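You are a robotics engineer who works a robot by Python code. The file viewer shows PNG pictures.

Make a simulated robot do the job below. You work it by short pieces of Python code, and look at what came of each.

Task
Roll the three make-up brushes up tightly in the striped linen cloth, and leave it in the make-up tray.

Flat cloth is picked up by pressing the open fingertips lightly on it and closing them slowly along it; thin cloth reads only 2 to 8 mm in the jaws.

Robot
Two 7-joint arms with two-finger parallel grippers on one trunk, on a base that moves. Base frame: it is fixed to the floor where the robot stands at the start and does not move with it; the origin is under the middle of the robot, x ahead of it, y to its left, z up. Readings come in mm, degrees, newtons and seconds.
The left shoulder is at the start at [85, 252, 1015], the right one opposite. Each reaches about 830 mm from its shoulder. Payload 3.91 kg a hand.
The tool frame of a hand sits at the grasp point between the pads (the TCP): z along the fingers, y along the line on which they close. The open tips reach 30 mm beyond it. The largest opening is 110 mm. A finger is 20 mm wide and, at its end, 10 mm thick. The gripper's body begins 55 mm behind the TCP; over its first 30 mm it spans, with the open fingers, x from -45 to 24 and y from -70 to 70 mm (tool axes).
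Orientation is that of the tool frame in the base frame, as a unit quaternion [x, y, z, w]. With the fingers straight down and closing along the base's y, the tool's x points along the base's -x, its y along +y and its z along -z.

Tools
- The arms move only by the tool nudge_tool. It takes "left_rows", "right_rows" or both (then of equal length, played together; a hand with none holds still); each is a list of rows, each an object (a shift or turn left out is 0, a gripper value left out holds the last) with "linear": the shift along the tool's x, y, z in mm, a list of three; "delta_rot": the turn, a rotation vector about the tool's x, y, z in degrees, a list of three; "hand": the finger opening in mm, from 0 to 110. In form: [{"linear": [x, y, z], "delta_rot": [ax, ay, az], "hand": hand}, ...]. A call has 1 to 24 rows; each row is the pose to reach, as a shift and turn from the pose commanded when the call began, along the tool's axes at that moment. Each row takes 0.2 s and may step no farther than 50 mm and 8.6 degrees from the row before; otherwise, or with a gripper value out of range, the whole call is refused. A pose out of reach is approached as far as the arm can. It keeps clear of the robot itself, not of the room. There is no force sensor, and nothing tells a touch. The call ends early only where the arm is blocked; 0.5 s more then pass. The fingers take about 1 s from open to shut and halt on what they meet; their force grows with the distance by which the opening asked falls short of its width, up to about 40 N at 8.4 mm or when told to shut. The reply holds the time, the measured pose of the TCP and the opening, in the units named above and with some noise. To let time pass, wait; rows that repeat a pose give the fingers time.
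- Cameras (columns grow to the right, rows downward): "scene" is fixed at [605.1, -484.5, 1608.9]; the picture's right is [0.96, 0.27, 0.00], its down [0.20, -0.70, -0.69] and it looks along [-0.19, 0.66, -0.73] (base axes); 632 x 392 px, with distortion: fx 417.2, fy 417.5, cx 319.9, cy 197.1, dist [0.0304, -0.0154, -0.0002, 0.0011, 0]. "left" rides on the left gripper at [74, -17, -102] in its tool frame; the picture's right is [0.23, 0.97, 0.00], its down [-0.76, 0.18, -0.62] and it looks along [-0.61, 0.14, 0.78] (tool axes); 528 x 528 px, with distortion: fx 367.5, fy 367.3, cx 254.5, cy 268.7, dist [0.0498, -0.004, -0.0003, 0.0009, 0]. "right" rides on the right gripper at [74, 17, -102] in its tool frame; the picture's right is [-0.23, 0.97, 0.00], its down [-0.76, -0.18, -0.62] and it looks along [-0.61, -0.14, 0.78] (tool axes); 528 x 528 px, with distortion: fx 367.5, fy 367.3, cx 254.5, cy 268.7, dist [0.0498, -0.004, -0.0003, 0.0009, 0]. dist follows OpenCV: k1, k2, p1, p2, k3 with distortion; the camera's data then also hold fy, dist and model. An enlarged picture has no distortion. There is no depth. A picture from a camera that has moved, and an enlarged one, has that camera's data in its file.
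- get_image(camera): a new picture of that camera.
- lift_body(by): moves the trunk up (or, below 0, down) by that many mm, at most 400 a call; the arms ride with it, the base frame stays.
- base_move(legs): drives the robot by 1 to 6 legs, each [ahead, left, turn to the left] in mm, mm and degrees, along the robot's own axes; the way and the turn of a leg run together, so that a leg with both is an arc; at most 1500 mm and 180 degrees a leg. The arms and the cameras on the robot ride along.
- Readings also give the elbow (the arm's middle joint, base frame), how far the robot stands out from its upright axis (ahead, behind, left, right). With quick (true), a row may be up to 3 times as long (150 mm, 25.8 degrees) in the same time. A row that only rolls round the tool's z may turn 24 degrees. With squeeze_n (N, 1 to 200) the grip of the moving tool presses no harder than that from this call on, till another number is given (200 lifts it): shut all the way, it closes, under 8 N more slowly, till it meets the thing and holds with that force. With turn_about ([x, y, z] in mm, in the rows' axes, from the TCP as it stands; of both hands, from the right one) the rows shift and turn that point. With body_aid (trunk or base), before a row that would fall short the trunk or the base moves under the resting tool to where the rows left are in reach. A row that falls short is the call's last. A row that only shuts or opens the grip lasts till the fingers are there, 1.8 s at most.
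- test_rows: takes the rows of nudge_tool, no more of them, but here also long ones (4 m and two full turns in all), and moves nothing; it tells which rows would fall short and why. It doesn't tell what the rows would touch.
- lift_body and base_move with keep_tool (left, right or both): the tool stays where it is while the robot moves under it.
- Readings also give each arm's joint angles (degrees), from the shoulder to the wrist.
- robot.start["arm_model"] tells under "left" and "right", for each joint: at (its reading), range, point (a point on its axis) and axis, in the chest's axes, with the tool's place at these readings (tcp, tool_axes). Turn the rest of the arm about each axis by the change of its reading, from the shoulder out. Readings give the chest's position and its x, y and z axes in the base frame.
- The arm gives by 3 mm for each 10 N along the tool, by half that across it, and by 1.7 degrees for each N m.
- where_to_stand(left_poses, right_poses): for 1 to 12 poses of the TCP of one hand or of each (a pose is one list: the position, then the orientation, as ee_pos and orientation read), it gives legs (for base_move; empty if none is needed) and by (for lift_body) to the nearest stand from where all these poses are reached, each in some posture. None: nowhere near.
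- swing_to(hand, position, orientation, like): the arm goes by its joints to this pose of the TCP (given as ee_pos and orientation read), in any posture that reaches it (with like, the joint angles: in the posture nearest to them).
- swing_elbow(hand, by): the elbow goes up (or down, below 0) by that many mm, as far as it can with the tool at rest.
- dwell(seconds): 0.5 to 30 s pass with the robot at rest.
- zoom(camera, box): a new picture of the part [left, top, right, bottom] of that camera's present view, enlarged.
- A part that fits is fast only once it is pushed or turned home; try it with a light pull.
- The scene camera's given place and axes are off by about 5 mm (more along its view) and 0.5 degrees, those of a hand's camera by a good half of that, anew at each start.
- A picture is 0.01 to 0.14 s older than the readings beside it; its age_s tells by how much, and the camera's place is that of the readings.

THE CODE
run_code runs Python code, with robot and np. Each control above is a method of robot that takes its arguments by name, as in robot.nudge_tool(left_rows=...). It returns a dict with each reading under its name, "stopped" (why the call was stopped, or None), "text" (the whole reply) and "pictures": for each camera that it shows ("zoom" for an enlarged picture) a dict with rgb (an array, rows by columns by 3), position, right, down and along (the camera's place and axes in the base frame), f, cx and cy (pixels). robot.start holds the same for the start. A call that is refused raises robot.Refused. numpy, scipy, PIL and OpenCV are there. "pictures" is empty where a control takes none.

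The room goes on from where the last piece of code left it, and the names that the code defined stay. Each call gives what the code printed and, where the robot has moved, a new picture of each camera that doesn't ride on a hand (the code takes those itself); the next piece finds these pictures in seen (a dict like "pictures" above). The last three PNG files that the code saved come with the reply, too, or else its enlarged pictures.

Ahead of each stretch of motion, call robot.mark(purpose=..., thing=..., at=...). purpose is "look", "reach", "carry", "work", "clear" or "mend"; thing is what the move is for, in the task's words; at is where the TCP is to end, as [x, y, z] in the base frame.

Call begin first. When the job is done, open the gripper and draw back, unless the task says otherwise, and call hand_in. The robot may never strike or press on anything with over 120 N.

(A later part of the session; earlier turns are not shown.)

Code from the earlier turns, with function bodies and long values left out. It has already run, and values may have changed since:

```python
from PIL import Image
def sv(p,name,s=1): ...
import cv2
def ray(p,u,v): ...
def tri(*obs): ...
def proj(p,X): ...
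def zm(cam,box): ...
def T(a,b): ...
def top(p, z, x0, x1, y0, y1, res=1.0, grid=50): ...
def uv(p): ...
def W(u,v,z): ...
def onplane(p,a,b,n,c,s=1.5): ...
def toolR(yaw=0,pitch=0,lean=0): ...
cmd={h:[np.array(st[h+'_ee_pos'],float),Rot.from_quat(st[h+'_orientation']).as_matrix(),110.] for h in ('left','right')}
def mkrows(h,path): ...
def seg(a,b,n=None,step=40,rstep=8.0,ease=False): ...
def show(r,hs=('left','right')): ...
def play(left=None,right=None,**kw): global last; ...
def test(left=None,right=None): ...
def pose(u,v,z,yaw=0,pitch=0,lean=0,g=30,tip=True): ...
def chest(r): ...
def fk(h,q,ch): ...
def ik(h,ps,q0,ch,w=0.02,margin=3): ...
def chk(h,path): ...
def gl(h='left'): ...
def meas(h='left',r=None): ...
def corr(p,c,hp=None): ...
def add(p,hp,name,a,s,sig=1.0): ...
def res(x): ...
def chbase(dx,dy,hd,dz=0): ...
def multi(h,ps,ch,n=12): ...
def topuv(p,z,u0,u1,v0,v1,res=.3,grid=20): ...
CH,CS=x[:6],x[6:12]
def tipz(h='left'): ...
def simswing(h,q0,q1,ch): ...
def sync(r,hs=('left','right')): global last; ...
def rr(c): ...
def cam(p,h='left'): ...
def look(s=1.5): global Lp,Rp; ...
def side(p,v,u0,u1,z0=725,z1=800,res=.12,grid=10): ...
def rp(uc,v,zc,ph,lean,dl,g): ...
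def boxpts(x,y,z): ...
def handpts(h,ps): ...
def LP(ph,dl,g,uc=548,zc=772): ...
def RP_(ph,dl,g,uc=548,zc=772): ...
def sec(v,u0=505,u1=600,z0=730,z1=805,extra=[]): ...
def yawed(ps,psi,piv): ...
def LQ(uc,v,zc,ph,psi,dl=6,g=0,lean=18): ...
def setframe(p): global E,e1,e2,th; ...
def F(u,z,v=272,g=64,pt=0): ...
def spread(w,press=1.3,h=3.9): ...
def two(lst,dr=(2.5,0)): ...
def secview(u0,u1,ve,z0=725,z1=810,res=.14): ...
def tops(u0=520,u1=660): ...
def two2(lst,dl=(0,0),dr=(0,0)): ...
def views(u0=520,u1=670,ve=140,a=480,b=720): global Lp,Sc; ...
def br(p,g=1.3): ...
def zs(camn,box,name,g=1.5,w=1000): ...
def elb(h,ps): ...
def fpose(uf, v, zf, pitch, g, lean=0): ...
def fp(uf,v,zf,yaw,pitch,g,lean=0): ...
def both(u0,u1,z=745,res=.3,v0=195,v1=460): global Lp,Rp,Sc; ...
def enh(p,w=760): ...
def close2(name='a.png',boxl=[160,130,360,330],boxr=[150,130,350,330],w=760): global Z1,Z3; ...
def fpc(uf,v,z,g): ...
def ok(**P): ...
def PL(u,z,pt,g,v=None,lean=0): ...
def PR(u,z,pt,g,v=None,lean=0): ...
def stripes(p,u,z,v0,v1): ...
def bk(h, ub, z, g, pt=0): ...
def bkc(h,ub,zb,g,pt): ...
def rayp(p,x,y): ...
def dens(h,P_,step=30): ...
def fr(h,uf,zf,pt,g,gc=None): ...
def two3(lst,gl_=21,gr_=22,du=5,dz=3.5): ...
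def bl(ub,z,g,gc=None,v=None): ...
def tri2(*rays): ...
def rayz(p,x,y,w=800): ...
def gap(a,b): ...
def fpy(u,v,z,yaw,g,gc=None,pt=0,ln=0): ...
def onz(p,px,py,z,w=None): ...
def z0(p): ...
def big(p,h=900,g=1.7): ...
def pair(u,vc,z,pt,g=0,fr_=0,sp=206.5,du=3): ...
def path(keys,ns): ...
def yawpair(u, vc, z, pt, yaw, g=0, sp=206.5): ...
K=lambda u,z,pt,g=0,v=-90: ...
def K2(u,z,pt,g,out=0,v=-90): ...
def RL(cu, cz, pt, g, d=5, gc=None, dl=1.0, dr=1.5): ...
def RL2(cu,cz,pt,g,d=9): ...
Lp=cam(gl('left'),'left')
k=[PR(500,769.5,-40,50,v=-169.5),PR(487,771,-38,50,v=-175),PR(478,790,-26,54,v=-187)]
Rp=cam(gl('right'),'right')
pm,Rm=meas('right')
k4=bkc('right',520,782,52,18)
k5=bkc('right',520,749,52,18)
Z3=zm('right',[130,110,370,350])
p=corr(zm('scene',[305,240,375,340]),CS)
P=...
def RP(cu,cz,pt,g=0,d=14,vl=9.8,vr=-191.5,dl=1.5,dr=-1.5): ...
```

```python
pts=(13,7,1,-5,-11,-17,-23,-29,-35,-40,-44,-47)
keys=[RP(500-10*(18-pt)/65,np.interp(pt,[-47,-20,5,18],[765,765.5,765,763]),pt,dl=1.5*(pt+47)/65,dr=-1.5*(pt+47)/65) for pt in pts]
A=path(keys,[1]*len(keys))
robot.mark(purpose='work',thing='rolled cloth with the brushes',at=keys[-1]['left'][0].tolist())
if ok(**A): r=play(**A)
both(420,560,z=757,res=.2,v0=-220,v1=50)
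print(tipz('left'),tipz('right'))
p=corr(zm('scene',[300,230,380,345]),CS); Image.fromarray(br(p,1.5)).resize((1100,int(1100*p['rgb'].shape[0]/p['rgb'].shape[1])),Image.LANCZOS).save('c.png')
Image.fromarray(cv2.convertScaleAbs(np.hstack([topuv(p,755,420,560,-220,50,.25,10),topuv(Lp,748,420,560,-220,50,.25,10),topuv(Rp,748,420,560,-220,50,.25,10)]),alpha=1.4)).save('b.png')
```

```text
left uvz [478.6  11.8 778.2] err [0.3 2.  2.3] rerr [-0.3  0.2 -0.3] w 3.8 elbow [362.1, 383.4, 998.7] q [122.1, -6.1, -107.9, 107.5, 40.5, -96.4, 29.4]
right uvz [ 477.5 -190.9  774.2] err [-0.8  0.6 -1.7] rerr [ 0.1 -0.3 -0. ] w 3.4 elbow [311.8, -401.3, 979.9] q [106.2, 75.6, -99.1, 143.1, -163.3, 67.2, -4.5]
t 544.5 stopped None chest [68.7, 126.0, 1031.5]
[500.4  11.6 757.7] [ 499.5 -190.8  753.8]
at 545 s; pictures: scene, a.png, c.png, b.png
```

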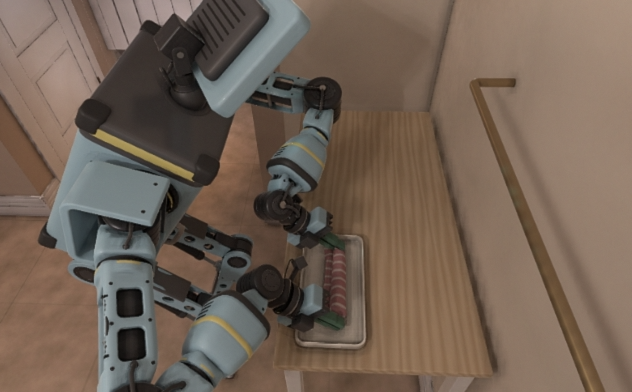

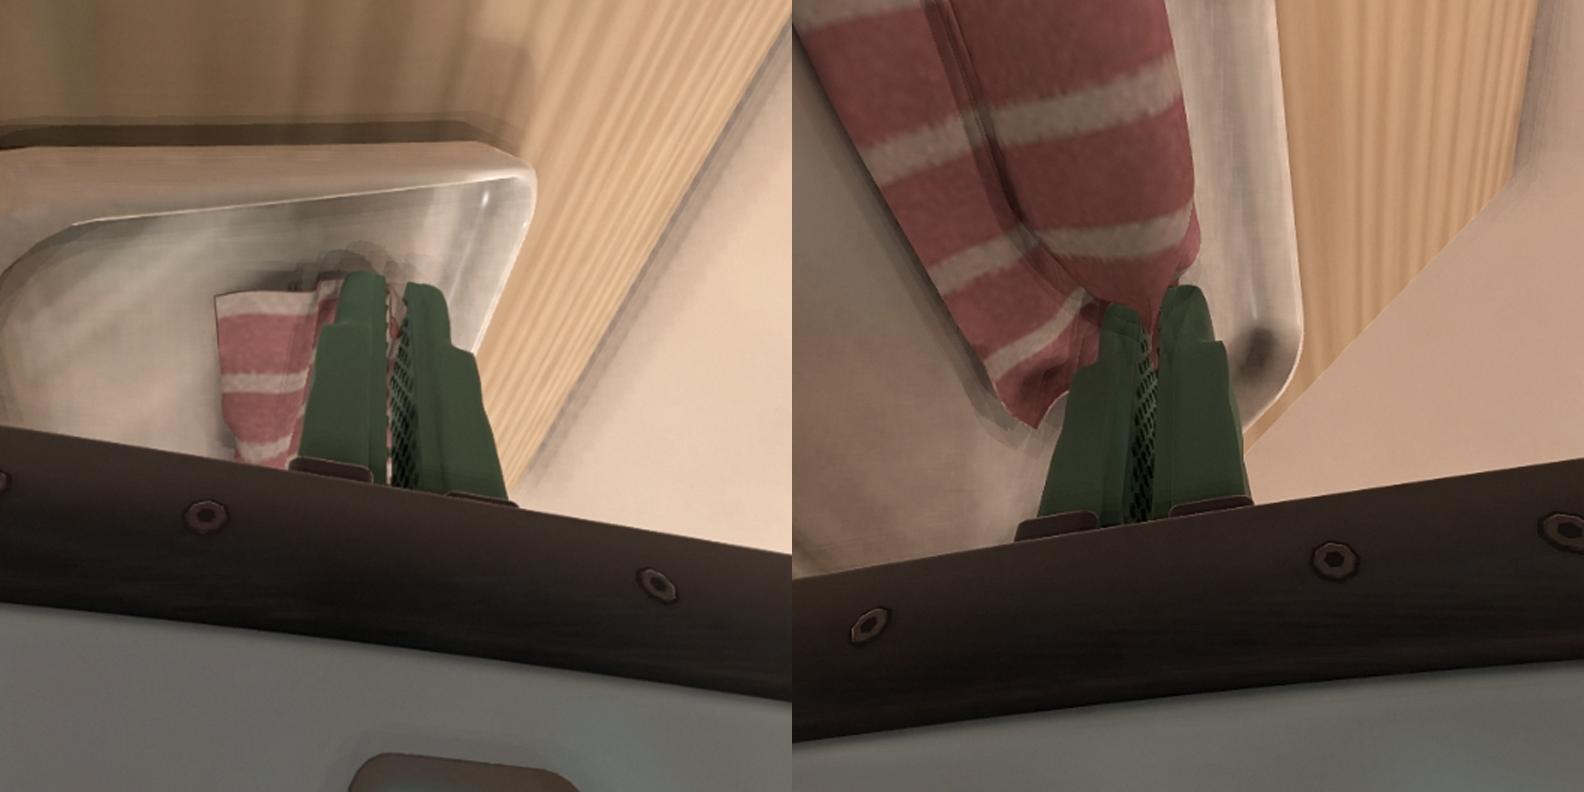

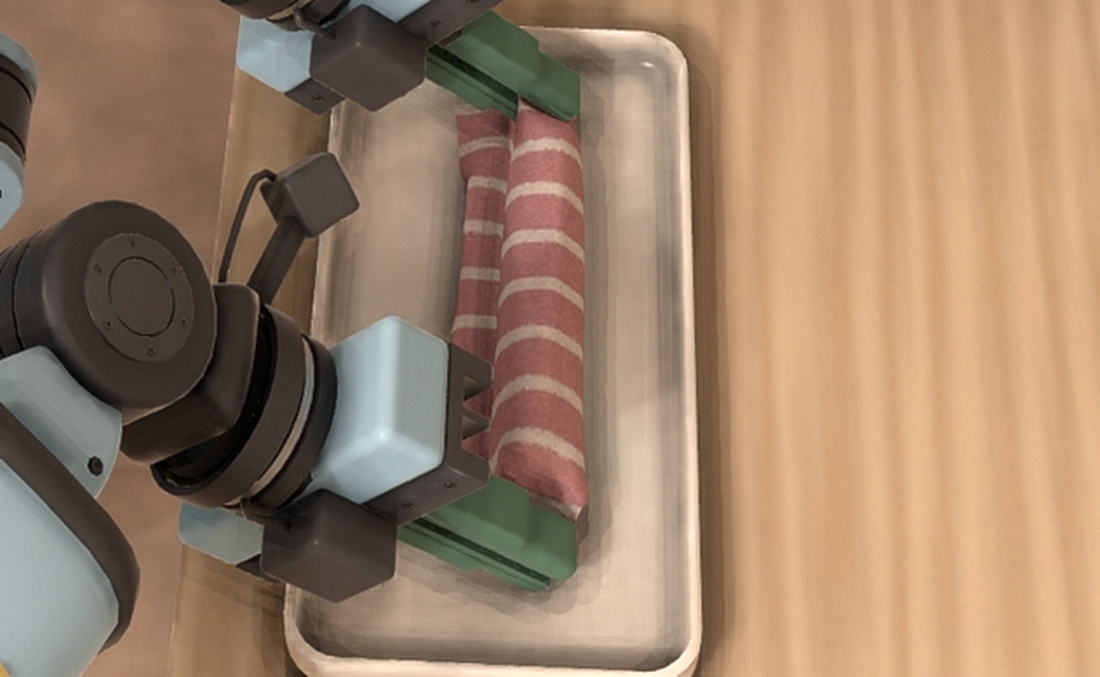

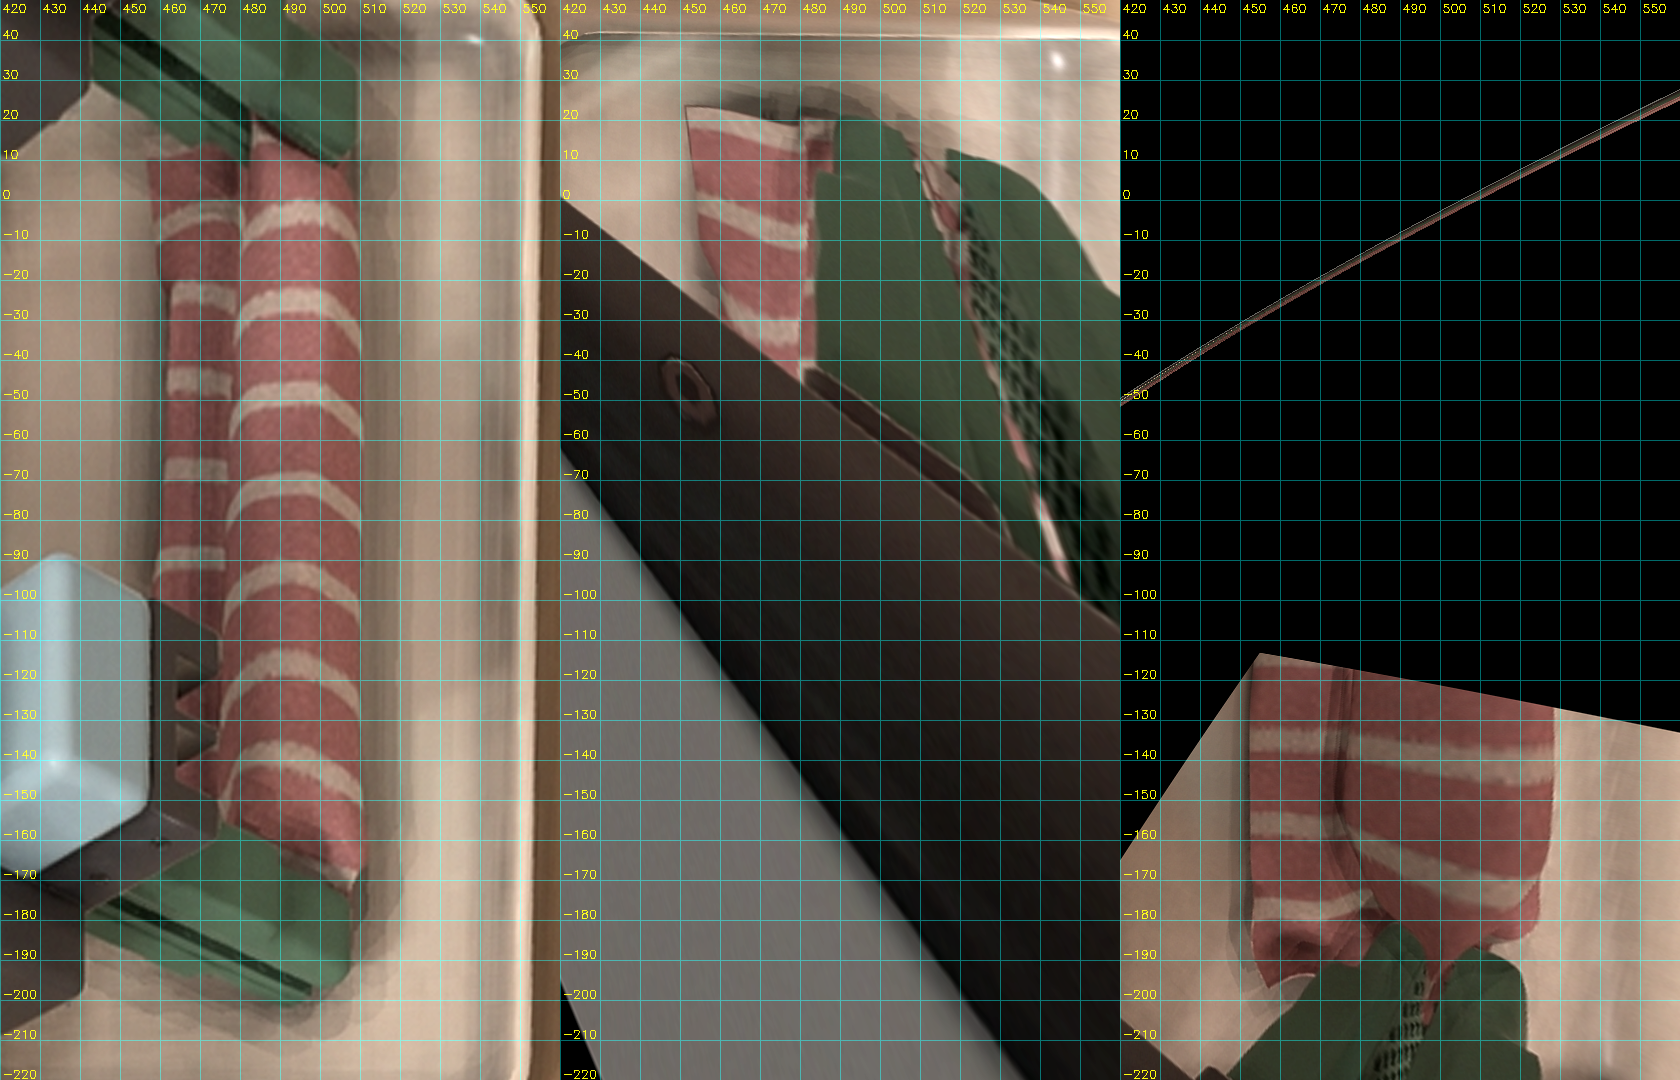

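```python
VL=9.8
k=[PL(503.5,759.5,-47,13),PL(503,760.5,-47,13,v=16),PL(501,762.5,-47,13,v=23),PL(494,778,-40,18,v=23),PL(490,792,-25,34,v=18)]
kh=bkc('left',520,782,54,24)
robot.mark(purpose='reach',thing='rolled cloth with the brushes',at=bkc('left',518,748,54,24)[0].tolist())
P=k[:3]+seg(k[2],k[3],2)+seg(k[3],k[4],2)+seg(k[4],kh,7)
print(ok(left=P+[bkc('left',520,748,54,24)]))
if ok(left=P): r=play(left=P)
Lp=cam(gl('left'),'left')
Z1=zm('left',[140,70,380,310]); Image.fromarray(enh(Z1,1000)).save('a.png')
print(tipz('left'))
p=corr(zm('scene',[300,230,380,345]),CS); Image.fromarray(br(p,1.5)).resize((1100,int(1100*p['rgb'].shape[0]/p['rgb'].shape[1])),Image.LANCZOS).save('c.png')
Image.fromarray(cv2.convertScaleAbs(np.hstack([topuv(p,755,430,550,-130,50,.18,10),topuv(Lp,755,430,550,-130,50,.18,10)]),alpha=1.4)).save('b.png')
```

```text
True
left uvz [507.5  12.6 821. ] err [-0.   2.8  0.6] rerr [-0.2  0.4 -0. ] w 54.1 elbow [360.3, 373.0, 975.0] q [115.8, -7.4, -80.1, 59.9, 99.9, -103.9, -19.6]
t 548.5 stopped None chest [68.7, 126.0, 1031.0]
[495.1  12.5 793.7]
at 548 s; pictures: scene, a.png, c.png, b.png
```

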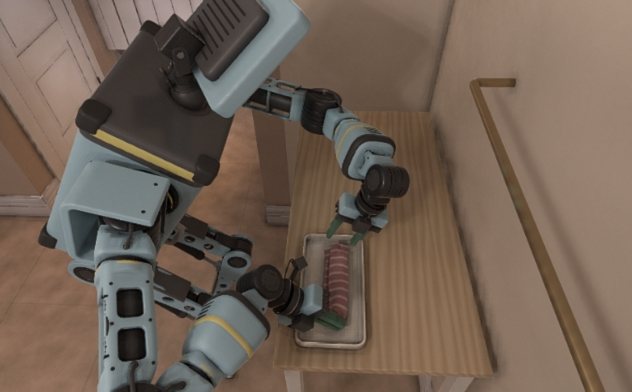

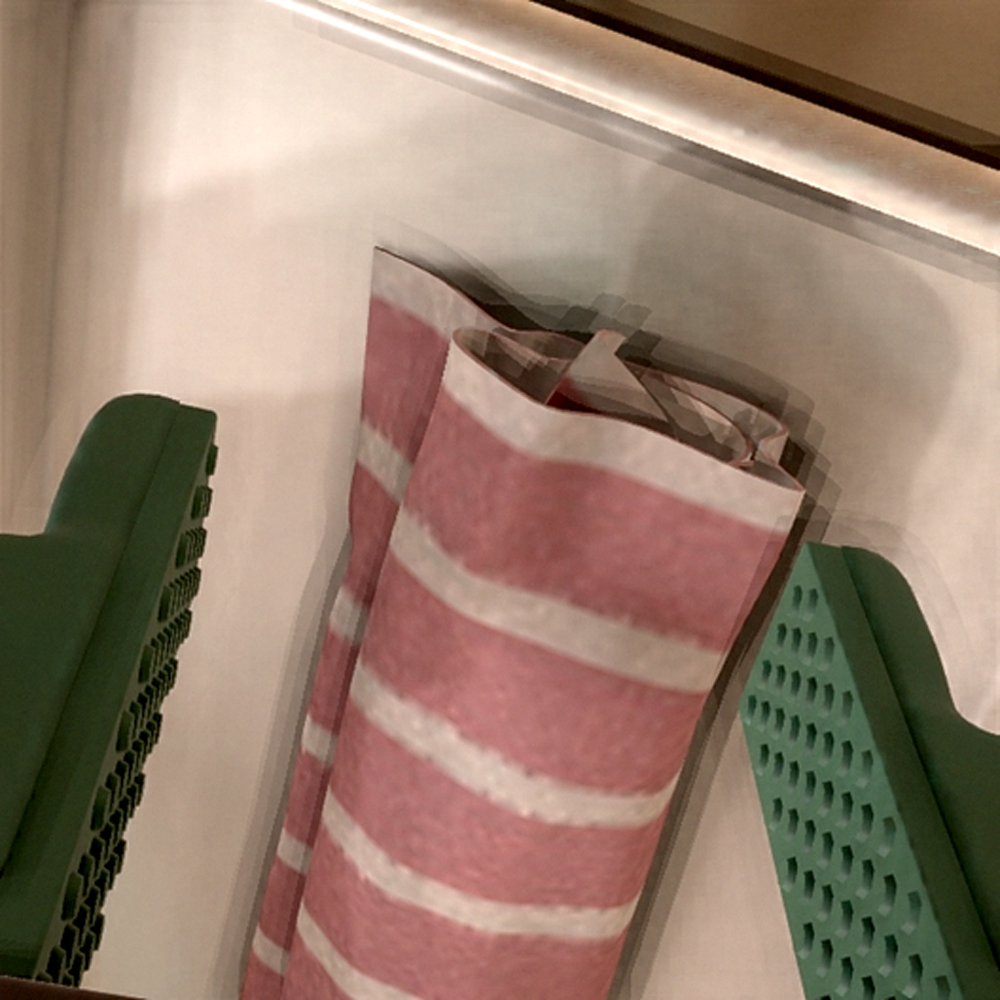

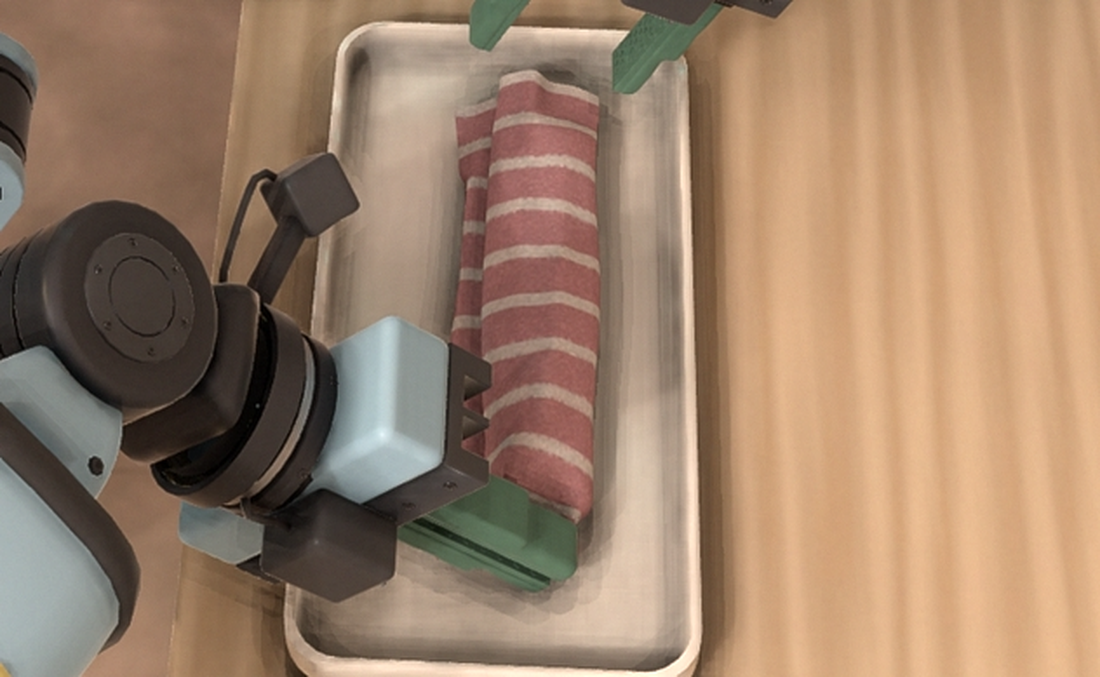

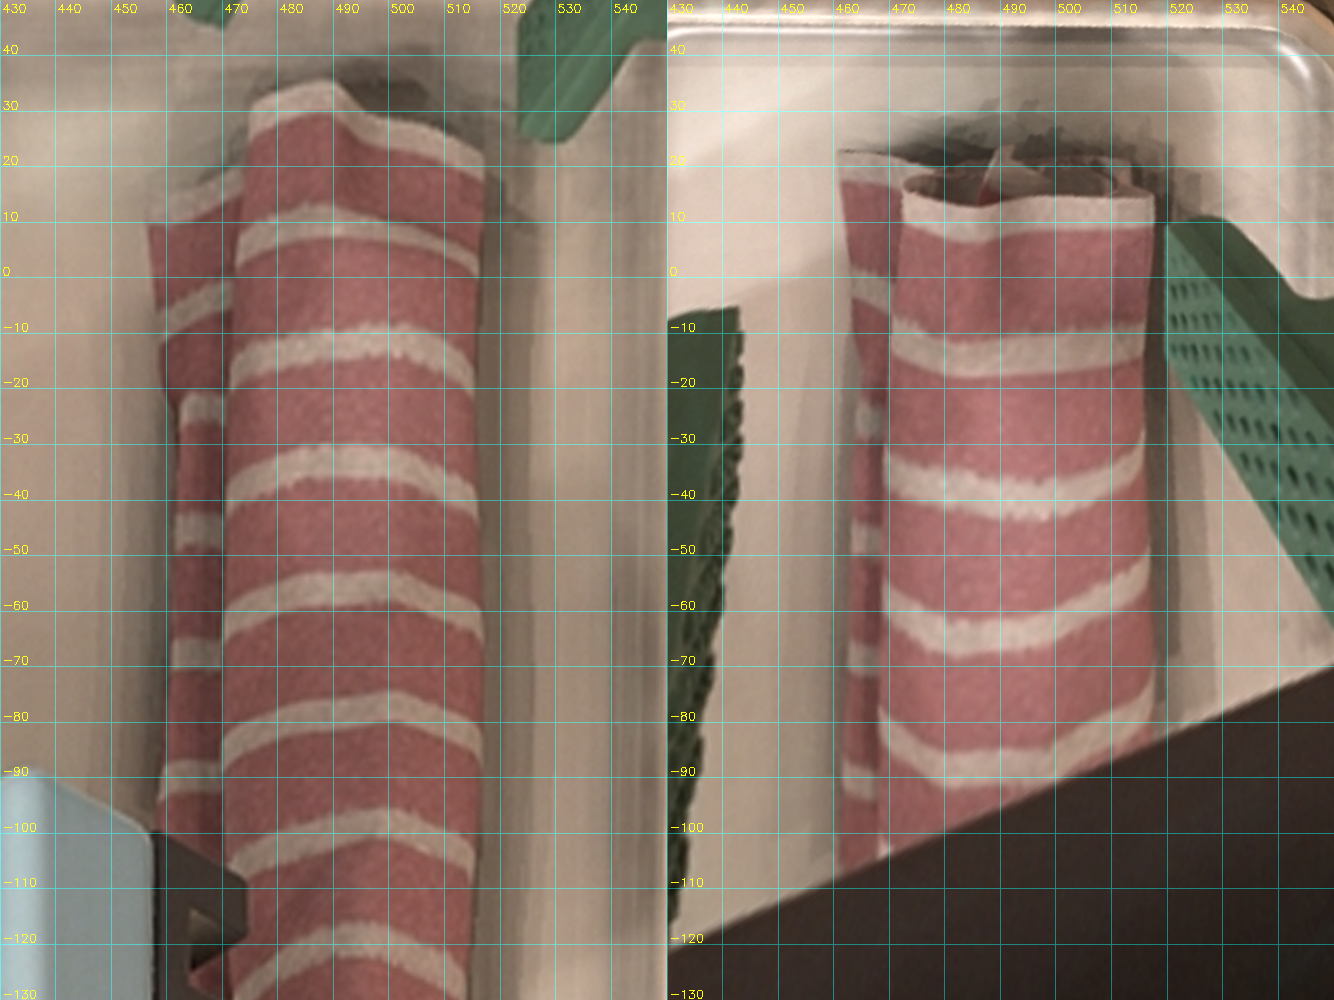

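```python
VL=10
k2=bkc('left',521,748.6,56,18)
robot.mark(purpose='work',thing='rolled cloth with the brushes',at=PL(493,749,18,0)[0].tolist())
P=seg(cmd['left'],k2,4,ease=True)+[bkc('left',ub,748.6,g,18) for ub,g in ((518,50),(515,44),(512,38),(509,32),(506,26),(503,20),(500,14),(497,8))]+[PL(493,749.3,18,0),PL(493,748.8,18,0),PL(493,748.8,18,0)]
if ok(left=P): r=play(left=P,squeeze_n=12)
Z1=zm('left',[140,110,380,350]); Image.fromarray(enh(Z1,900)).save('a.png')
print(tipz('left'))
p=corr(zm('scene',[300,230,380,345]),CS); Image.fromarray(br(p,1.5)).resize((1100,int(1100*p['rgb'].shape[0]/p['rgb'].shape[1])),Image.LANCZOS).save('c.png')
```

```text
left uvz [503.2  10.8 777.9] err [0.9 0.8 0.6] rerr [ 0.   0.1 -0.2] w 7.0 elbow [358.4, 388.8, 957.6] q [114.3, -5.2, -84.8, 66.7, 95.2, -97.0, -17.0]
t 553.9 stopped None chest [69.4, 126.5, 1026.7]
[493.9  10.9 749.4]
at 554 s; pictures: scene, a.png, c.png
```

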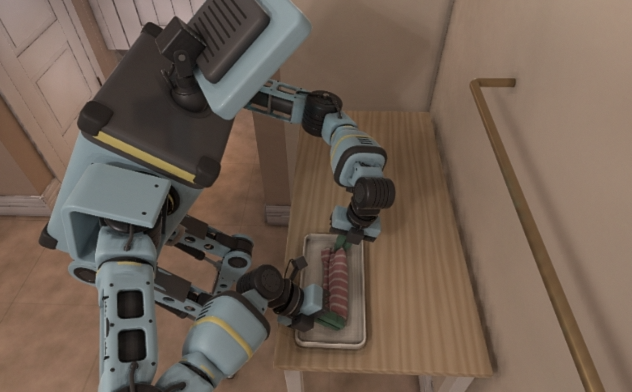

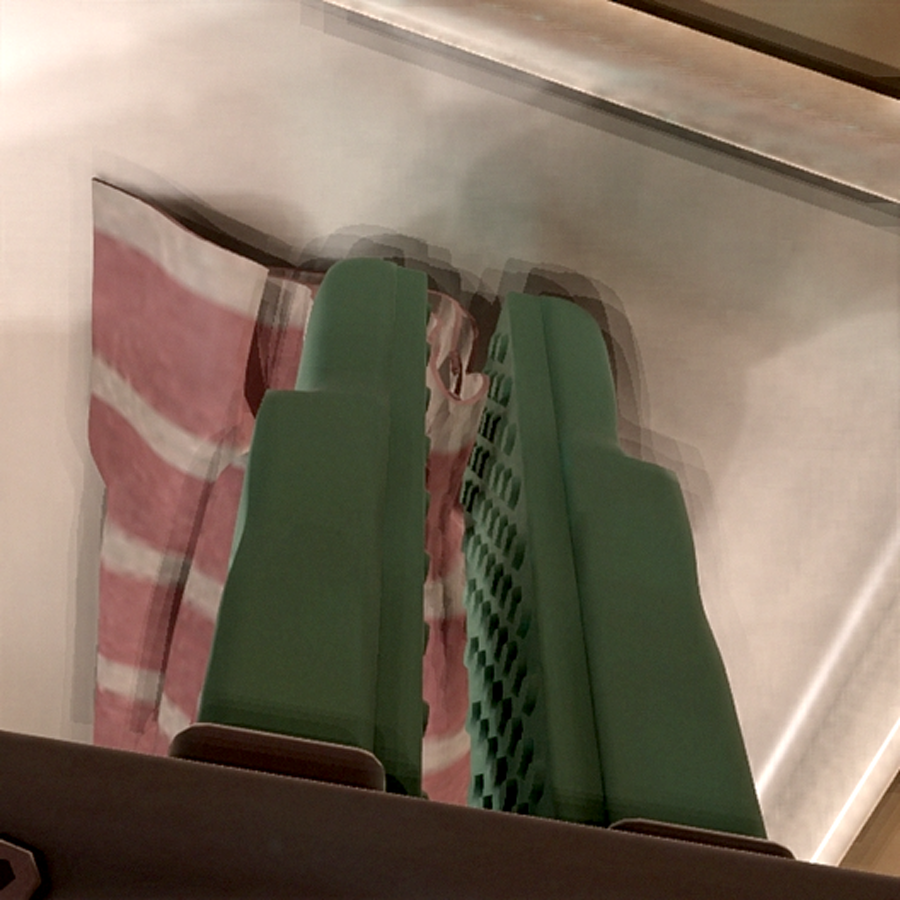

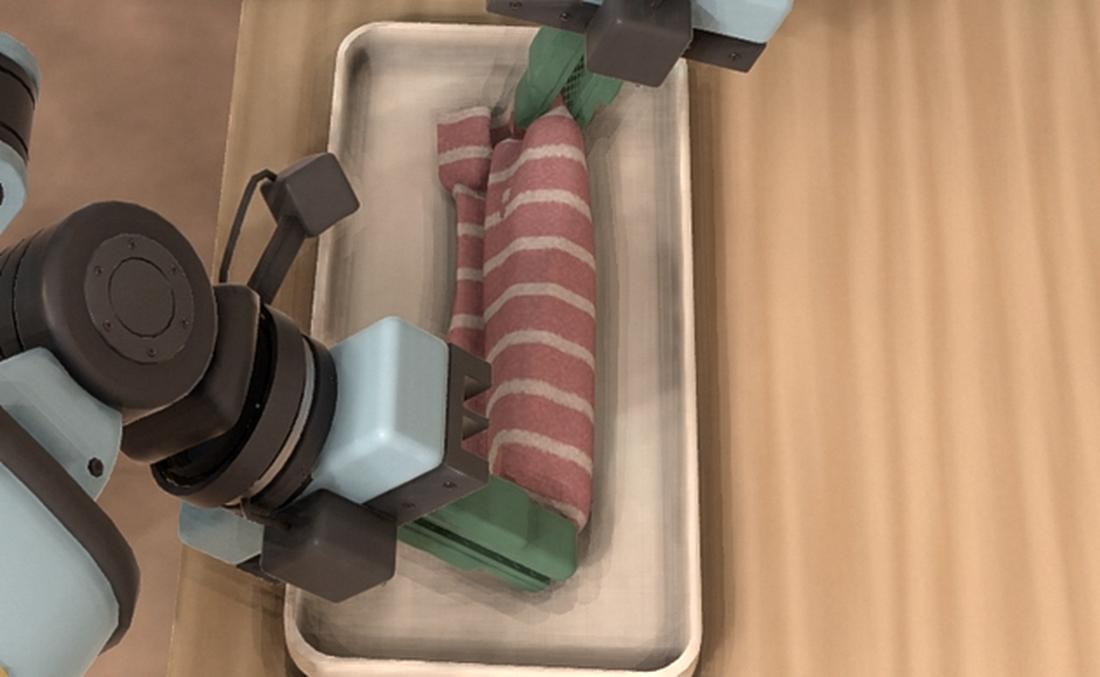

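```python
VR=-191.5
k=[PR(503.5,760.5,-47,13),PR(503,761.5,-47,13,v=-198),PR(501,763.5,-47,13,v=-204),PR(495,779,-40,18,v=-204),PR(491,793,-25,34,v=-199)]
kh=bkc('right',520,778,54,18)
robot.mark(purpose='reach',thing='rolled cloth with the brushes',at=bkc('right',519,749,54,18)[0].tolist())
P=k[:3]+seg(k[2],k[3],2)+seg(k[3],k[4],2)
if ok(right=P): r=play(right=P)
p=corr(zm('scene',[300,240,380,350]),CS); Image.fromarray(br(p,1.5)).resize((1100,int(1100*p['rgb'].shape[0]/p['rgb'].shape[1])),Image.LANCZOS).save('c.png')
P=seg(k[4],kh,6)
if ok(right=P): r=play(right=P)
Rp=cam(gl('right'),'right')
Z3=zm('right',[130,70,370,310]); Image.fromarray(enh(Z3,900)).save('a.png')
print(tipz('right'))
Image.fromarray(cv2.convertScaleAbs(np.hstack([topuv(p,755,430,550,-230,-80,.18,10),topuv(Rp,755,430,550,-230,-80,.18,10)]),alpha=1.4)).save('b.png')
```

```text
right uvz [ 477.3 -200.5  819.1] err [-1.  -1.5 -1.1] rerr [ 0.1 -0.3 -0. ] w 34.5 elbow [328.6, -392.6, 1009.6] q [119.7, 73.7, -90.8, 136.6, -117.9, 76.1, -24.0]
t 556.3 stopped None chest [69.2, 125.9, 1032.3]
right uvz [ 503.2 -191.5  813. ] err [-0.4 -0.  -1.9] rerr [ 0.2  0.2 -0.3] w 54.3 elbow [412.1, -307.5, 1010.5] q [122.5, 53.0, -91.5, 100.5, -78.4, 99.2, -42.1]
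t 558.2 stopped None chest [68.7, 126.6, 1031.5]
[ 493.8 -191.4  784.5]
at 558 s; pictures: scene, c.png, a.png, b.png
```

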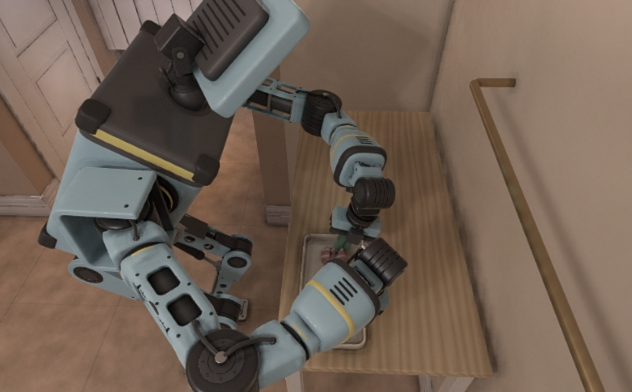

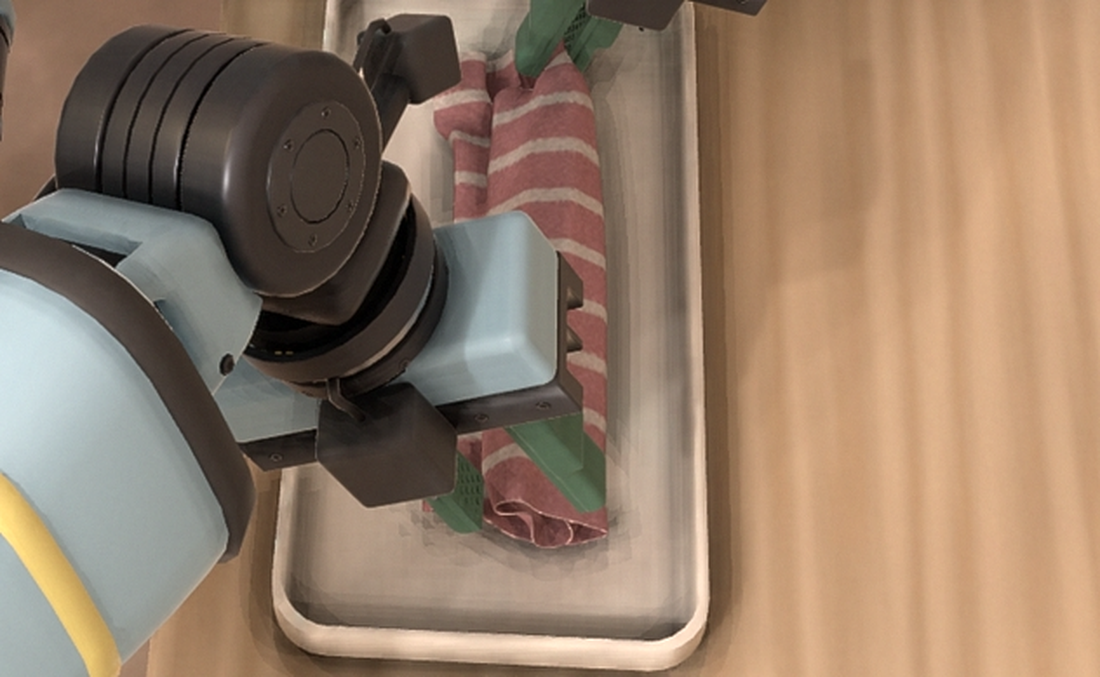

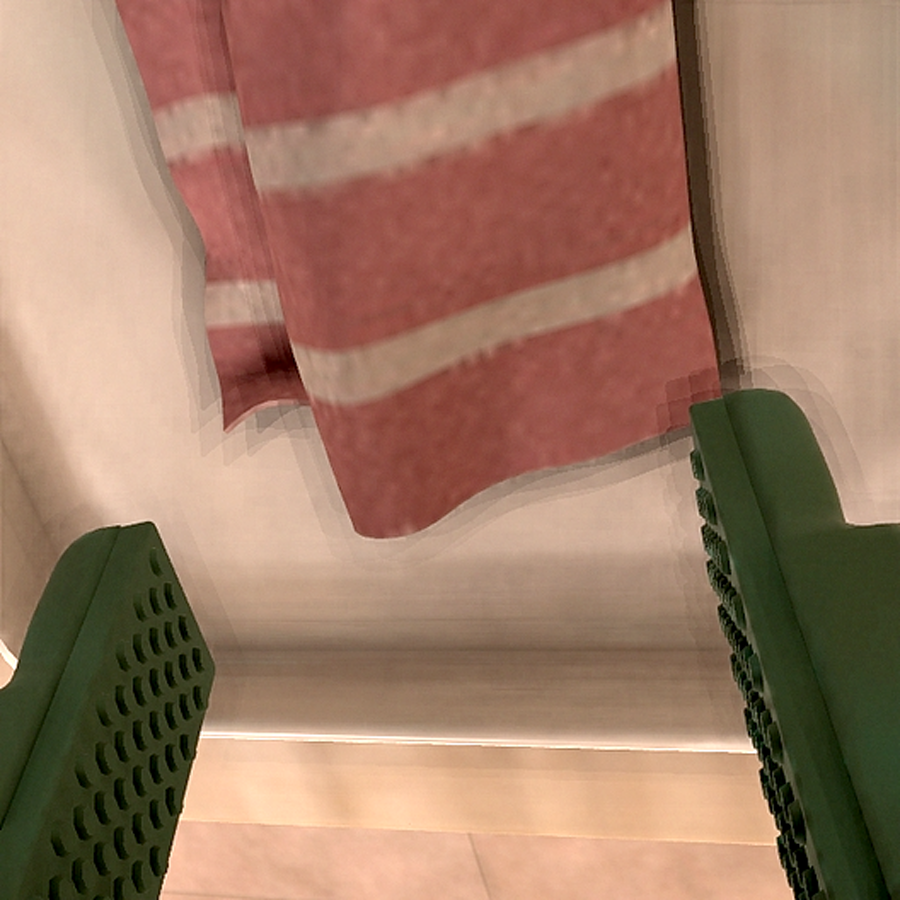

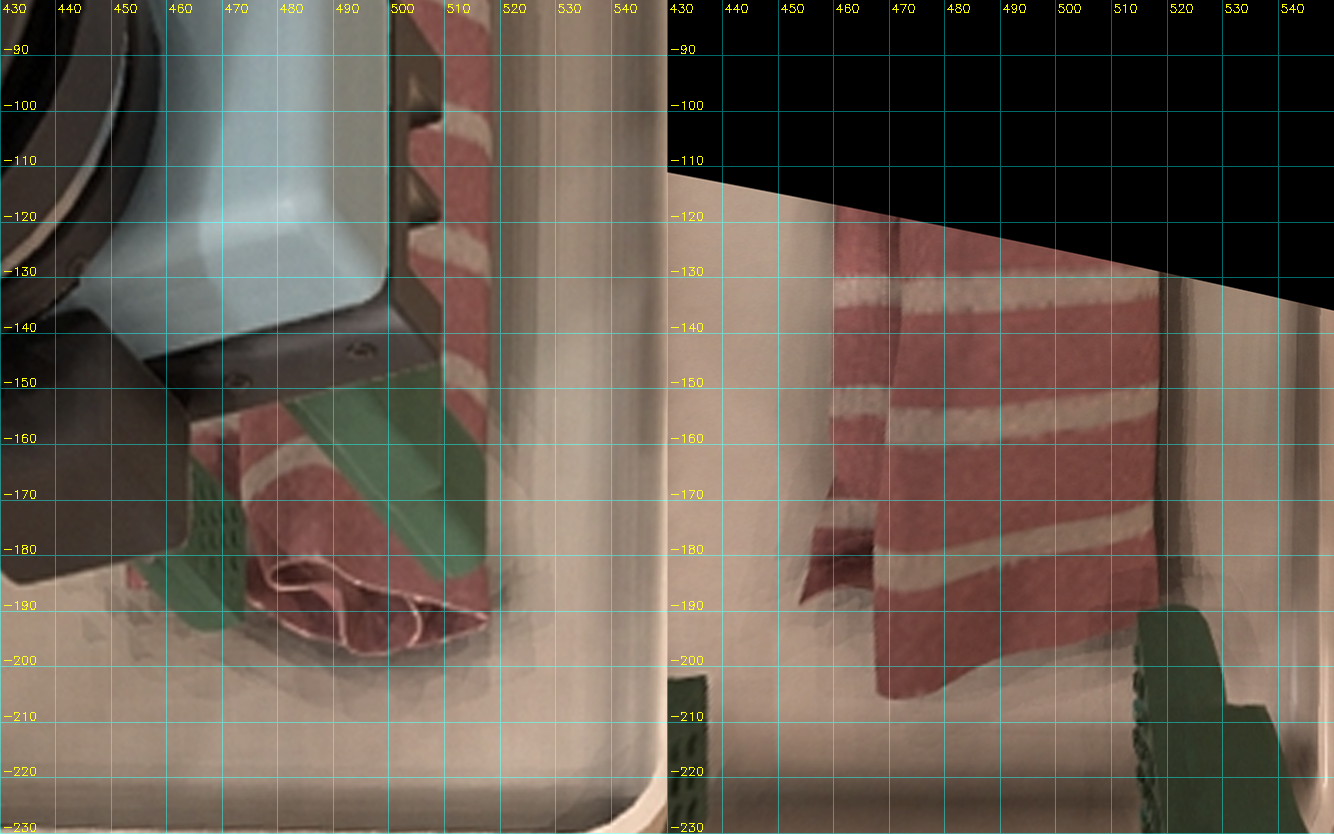

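```python
k5=bkc('right',523.5,749.8,57,18)
robot.mark(purpose='work',thing='rolled cloth with the brushes',at=PR(494,750,18,0)[0].tolist())
P=seg(cmd['right'],k5,4,ease=True)+[bkc('right',ub,749.8,g,18) for ub,g in ((520,51),(517,45),(514,39),(511,33),(508,27),(505,21),(502,15),(498.5,9))]+[PR(494,750.6,18,0),PR(494,750.3,18,0),PR(494,750.3,18,0)]
if ok(right=P): r=play(right=P,squeeze_n=12)
print(tipz('left'),tipz('right'))
close2('a.png',boxl=[140,110,380,350],boxr=[130,110,370,350])
```

```text
right uvz [ 503.2 -192.2  777.9] err [-0.1 -0.7 -0.9] rerr [ 0.2 -0.3 -0.3] w 3.2 elbow [415.9, -310.9, 998.1] q [121.0, 53.1, -94.8, 100.5, -80.5, 94.5, -43.0]
t 563.7 stopped None chest [68.7, 125.8, 1027.6]
[493.5  10.5 749.3] [ 494.1 -192.1  749.3]
at 564 s; pictures: scene, a.png
```

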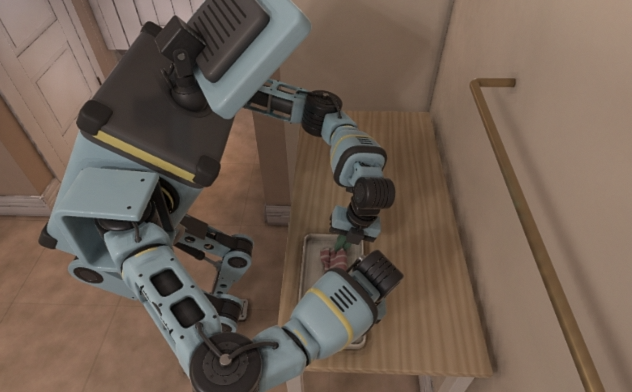

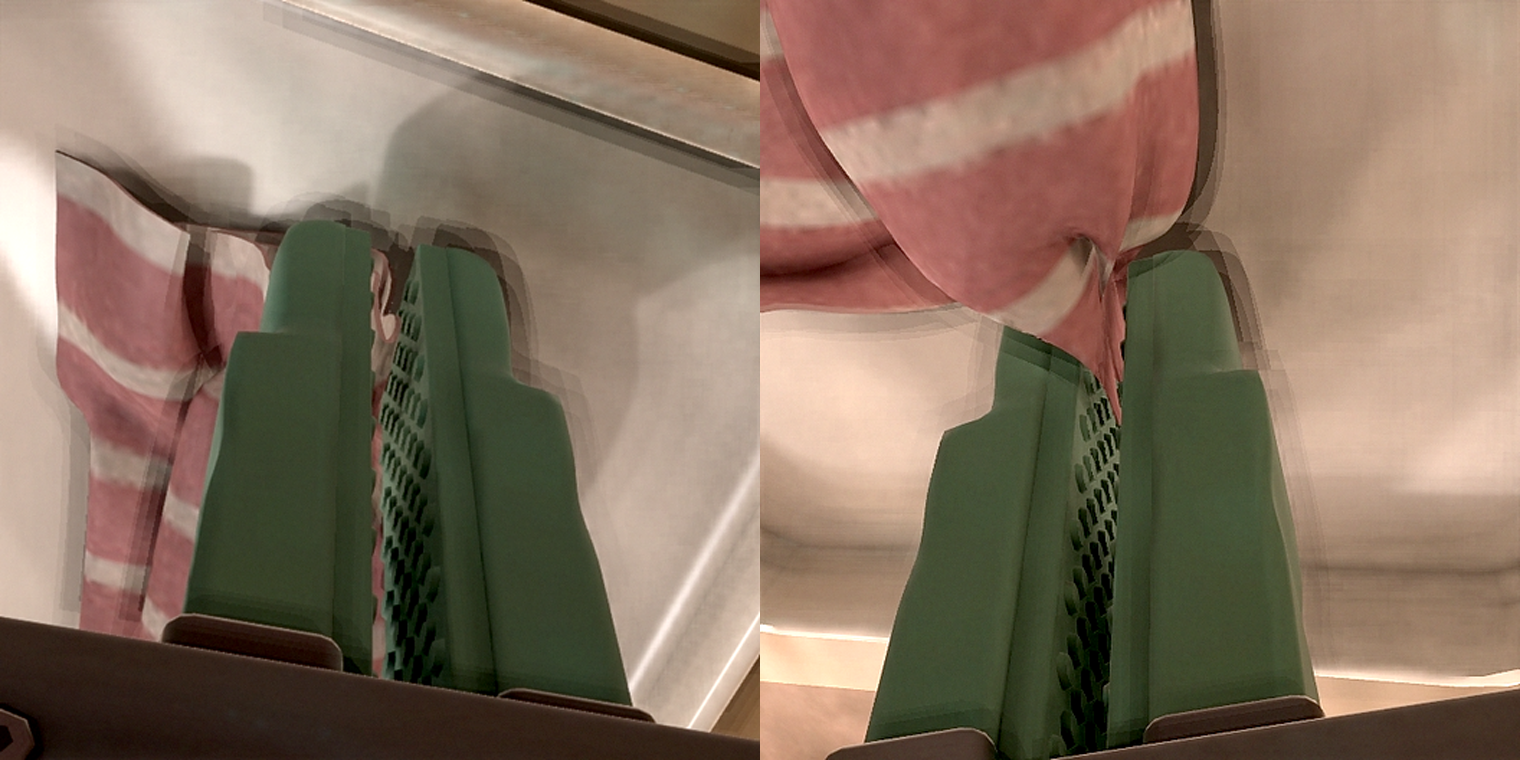

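```python
keys=[RP(498-8*(18-pt)/65,np.interp(pt,[-47,-25,0,18],[765.5,767.5,767,763]),pt,dl=-.5*(pt+47)/65,dr=.5*(pt+47)/65) for pt in pts]
A=path(keys,[1]*len(keys))
robot.mark(purpose='work',thing='rolled cloth with the brushes',at=keys[-1]['left'][0].tolist())
if ok(**A): r=play(**A)
both(420,560,z=757,res=.2,v0=-220,v1=50)
print(tipz('left'),tipz('right'))
p=corr(zm('scene',[300,230,380,345]),CS); Image.fromarray(br(p,1.5)).resize((1100,int(1100*p['rgb'].shape[0]/p['rgb'].shape[1])),Image.LANCZOS).save('c.png')
Image.fromarray(cv2.convertScaleAbs(np.hstack([topuv(p,755,420,560,-220,50,.25,10),topuv(Lp,748,420,560,-220,50,.25,10),topuv(Rp,748,420,560,-220,50,.25,10)]),alpha=1.4)).save('b.png')
```

```text
left uvz [477.8  11.1 778. ] err [-0.5  1.3  1.6] rerr [-0.3  0.1 -0.1] w 3.8 elbow [360.5, 383.4, 1002.4] q [122.9, -6.5, -108.3, 107.4, 41.1, -96.1, 30.1]
right uvz [ 476.8 -191.9  775.1] err [-1.5 -0.4 -1.3] rerr [ 0.1  0.1 -0.2] w 3.2 elbow [311.8, -401.9, 979.3] q [108.1, 75.6, -100.5, 143.2, -162.3, 67.2, -4.3]
t 566.7 stopped None chest [69.0, 126.4, 1029.6]
[499.7  11.  757.5] [ 498.7 -192.   754.6]
at 572 s; pictures: scene, a.png, c.png, b.png
```

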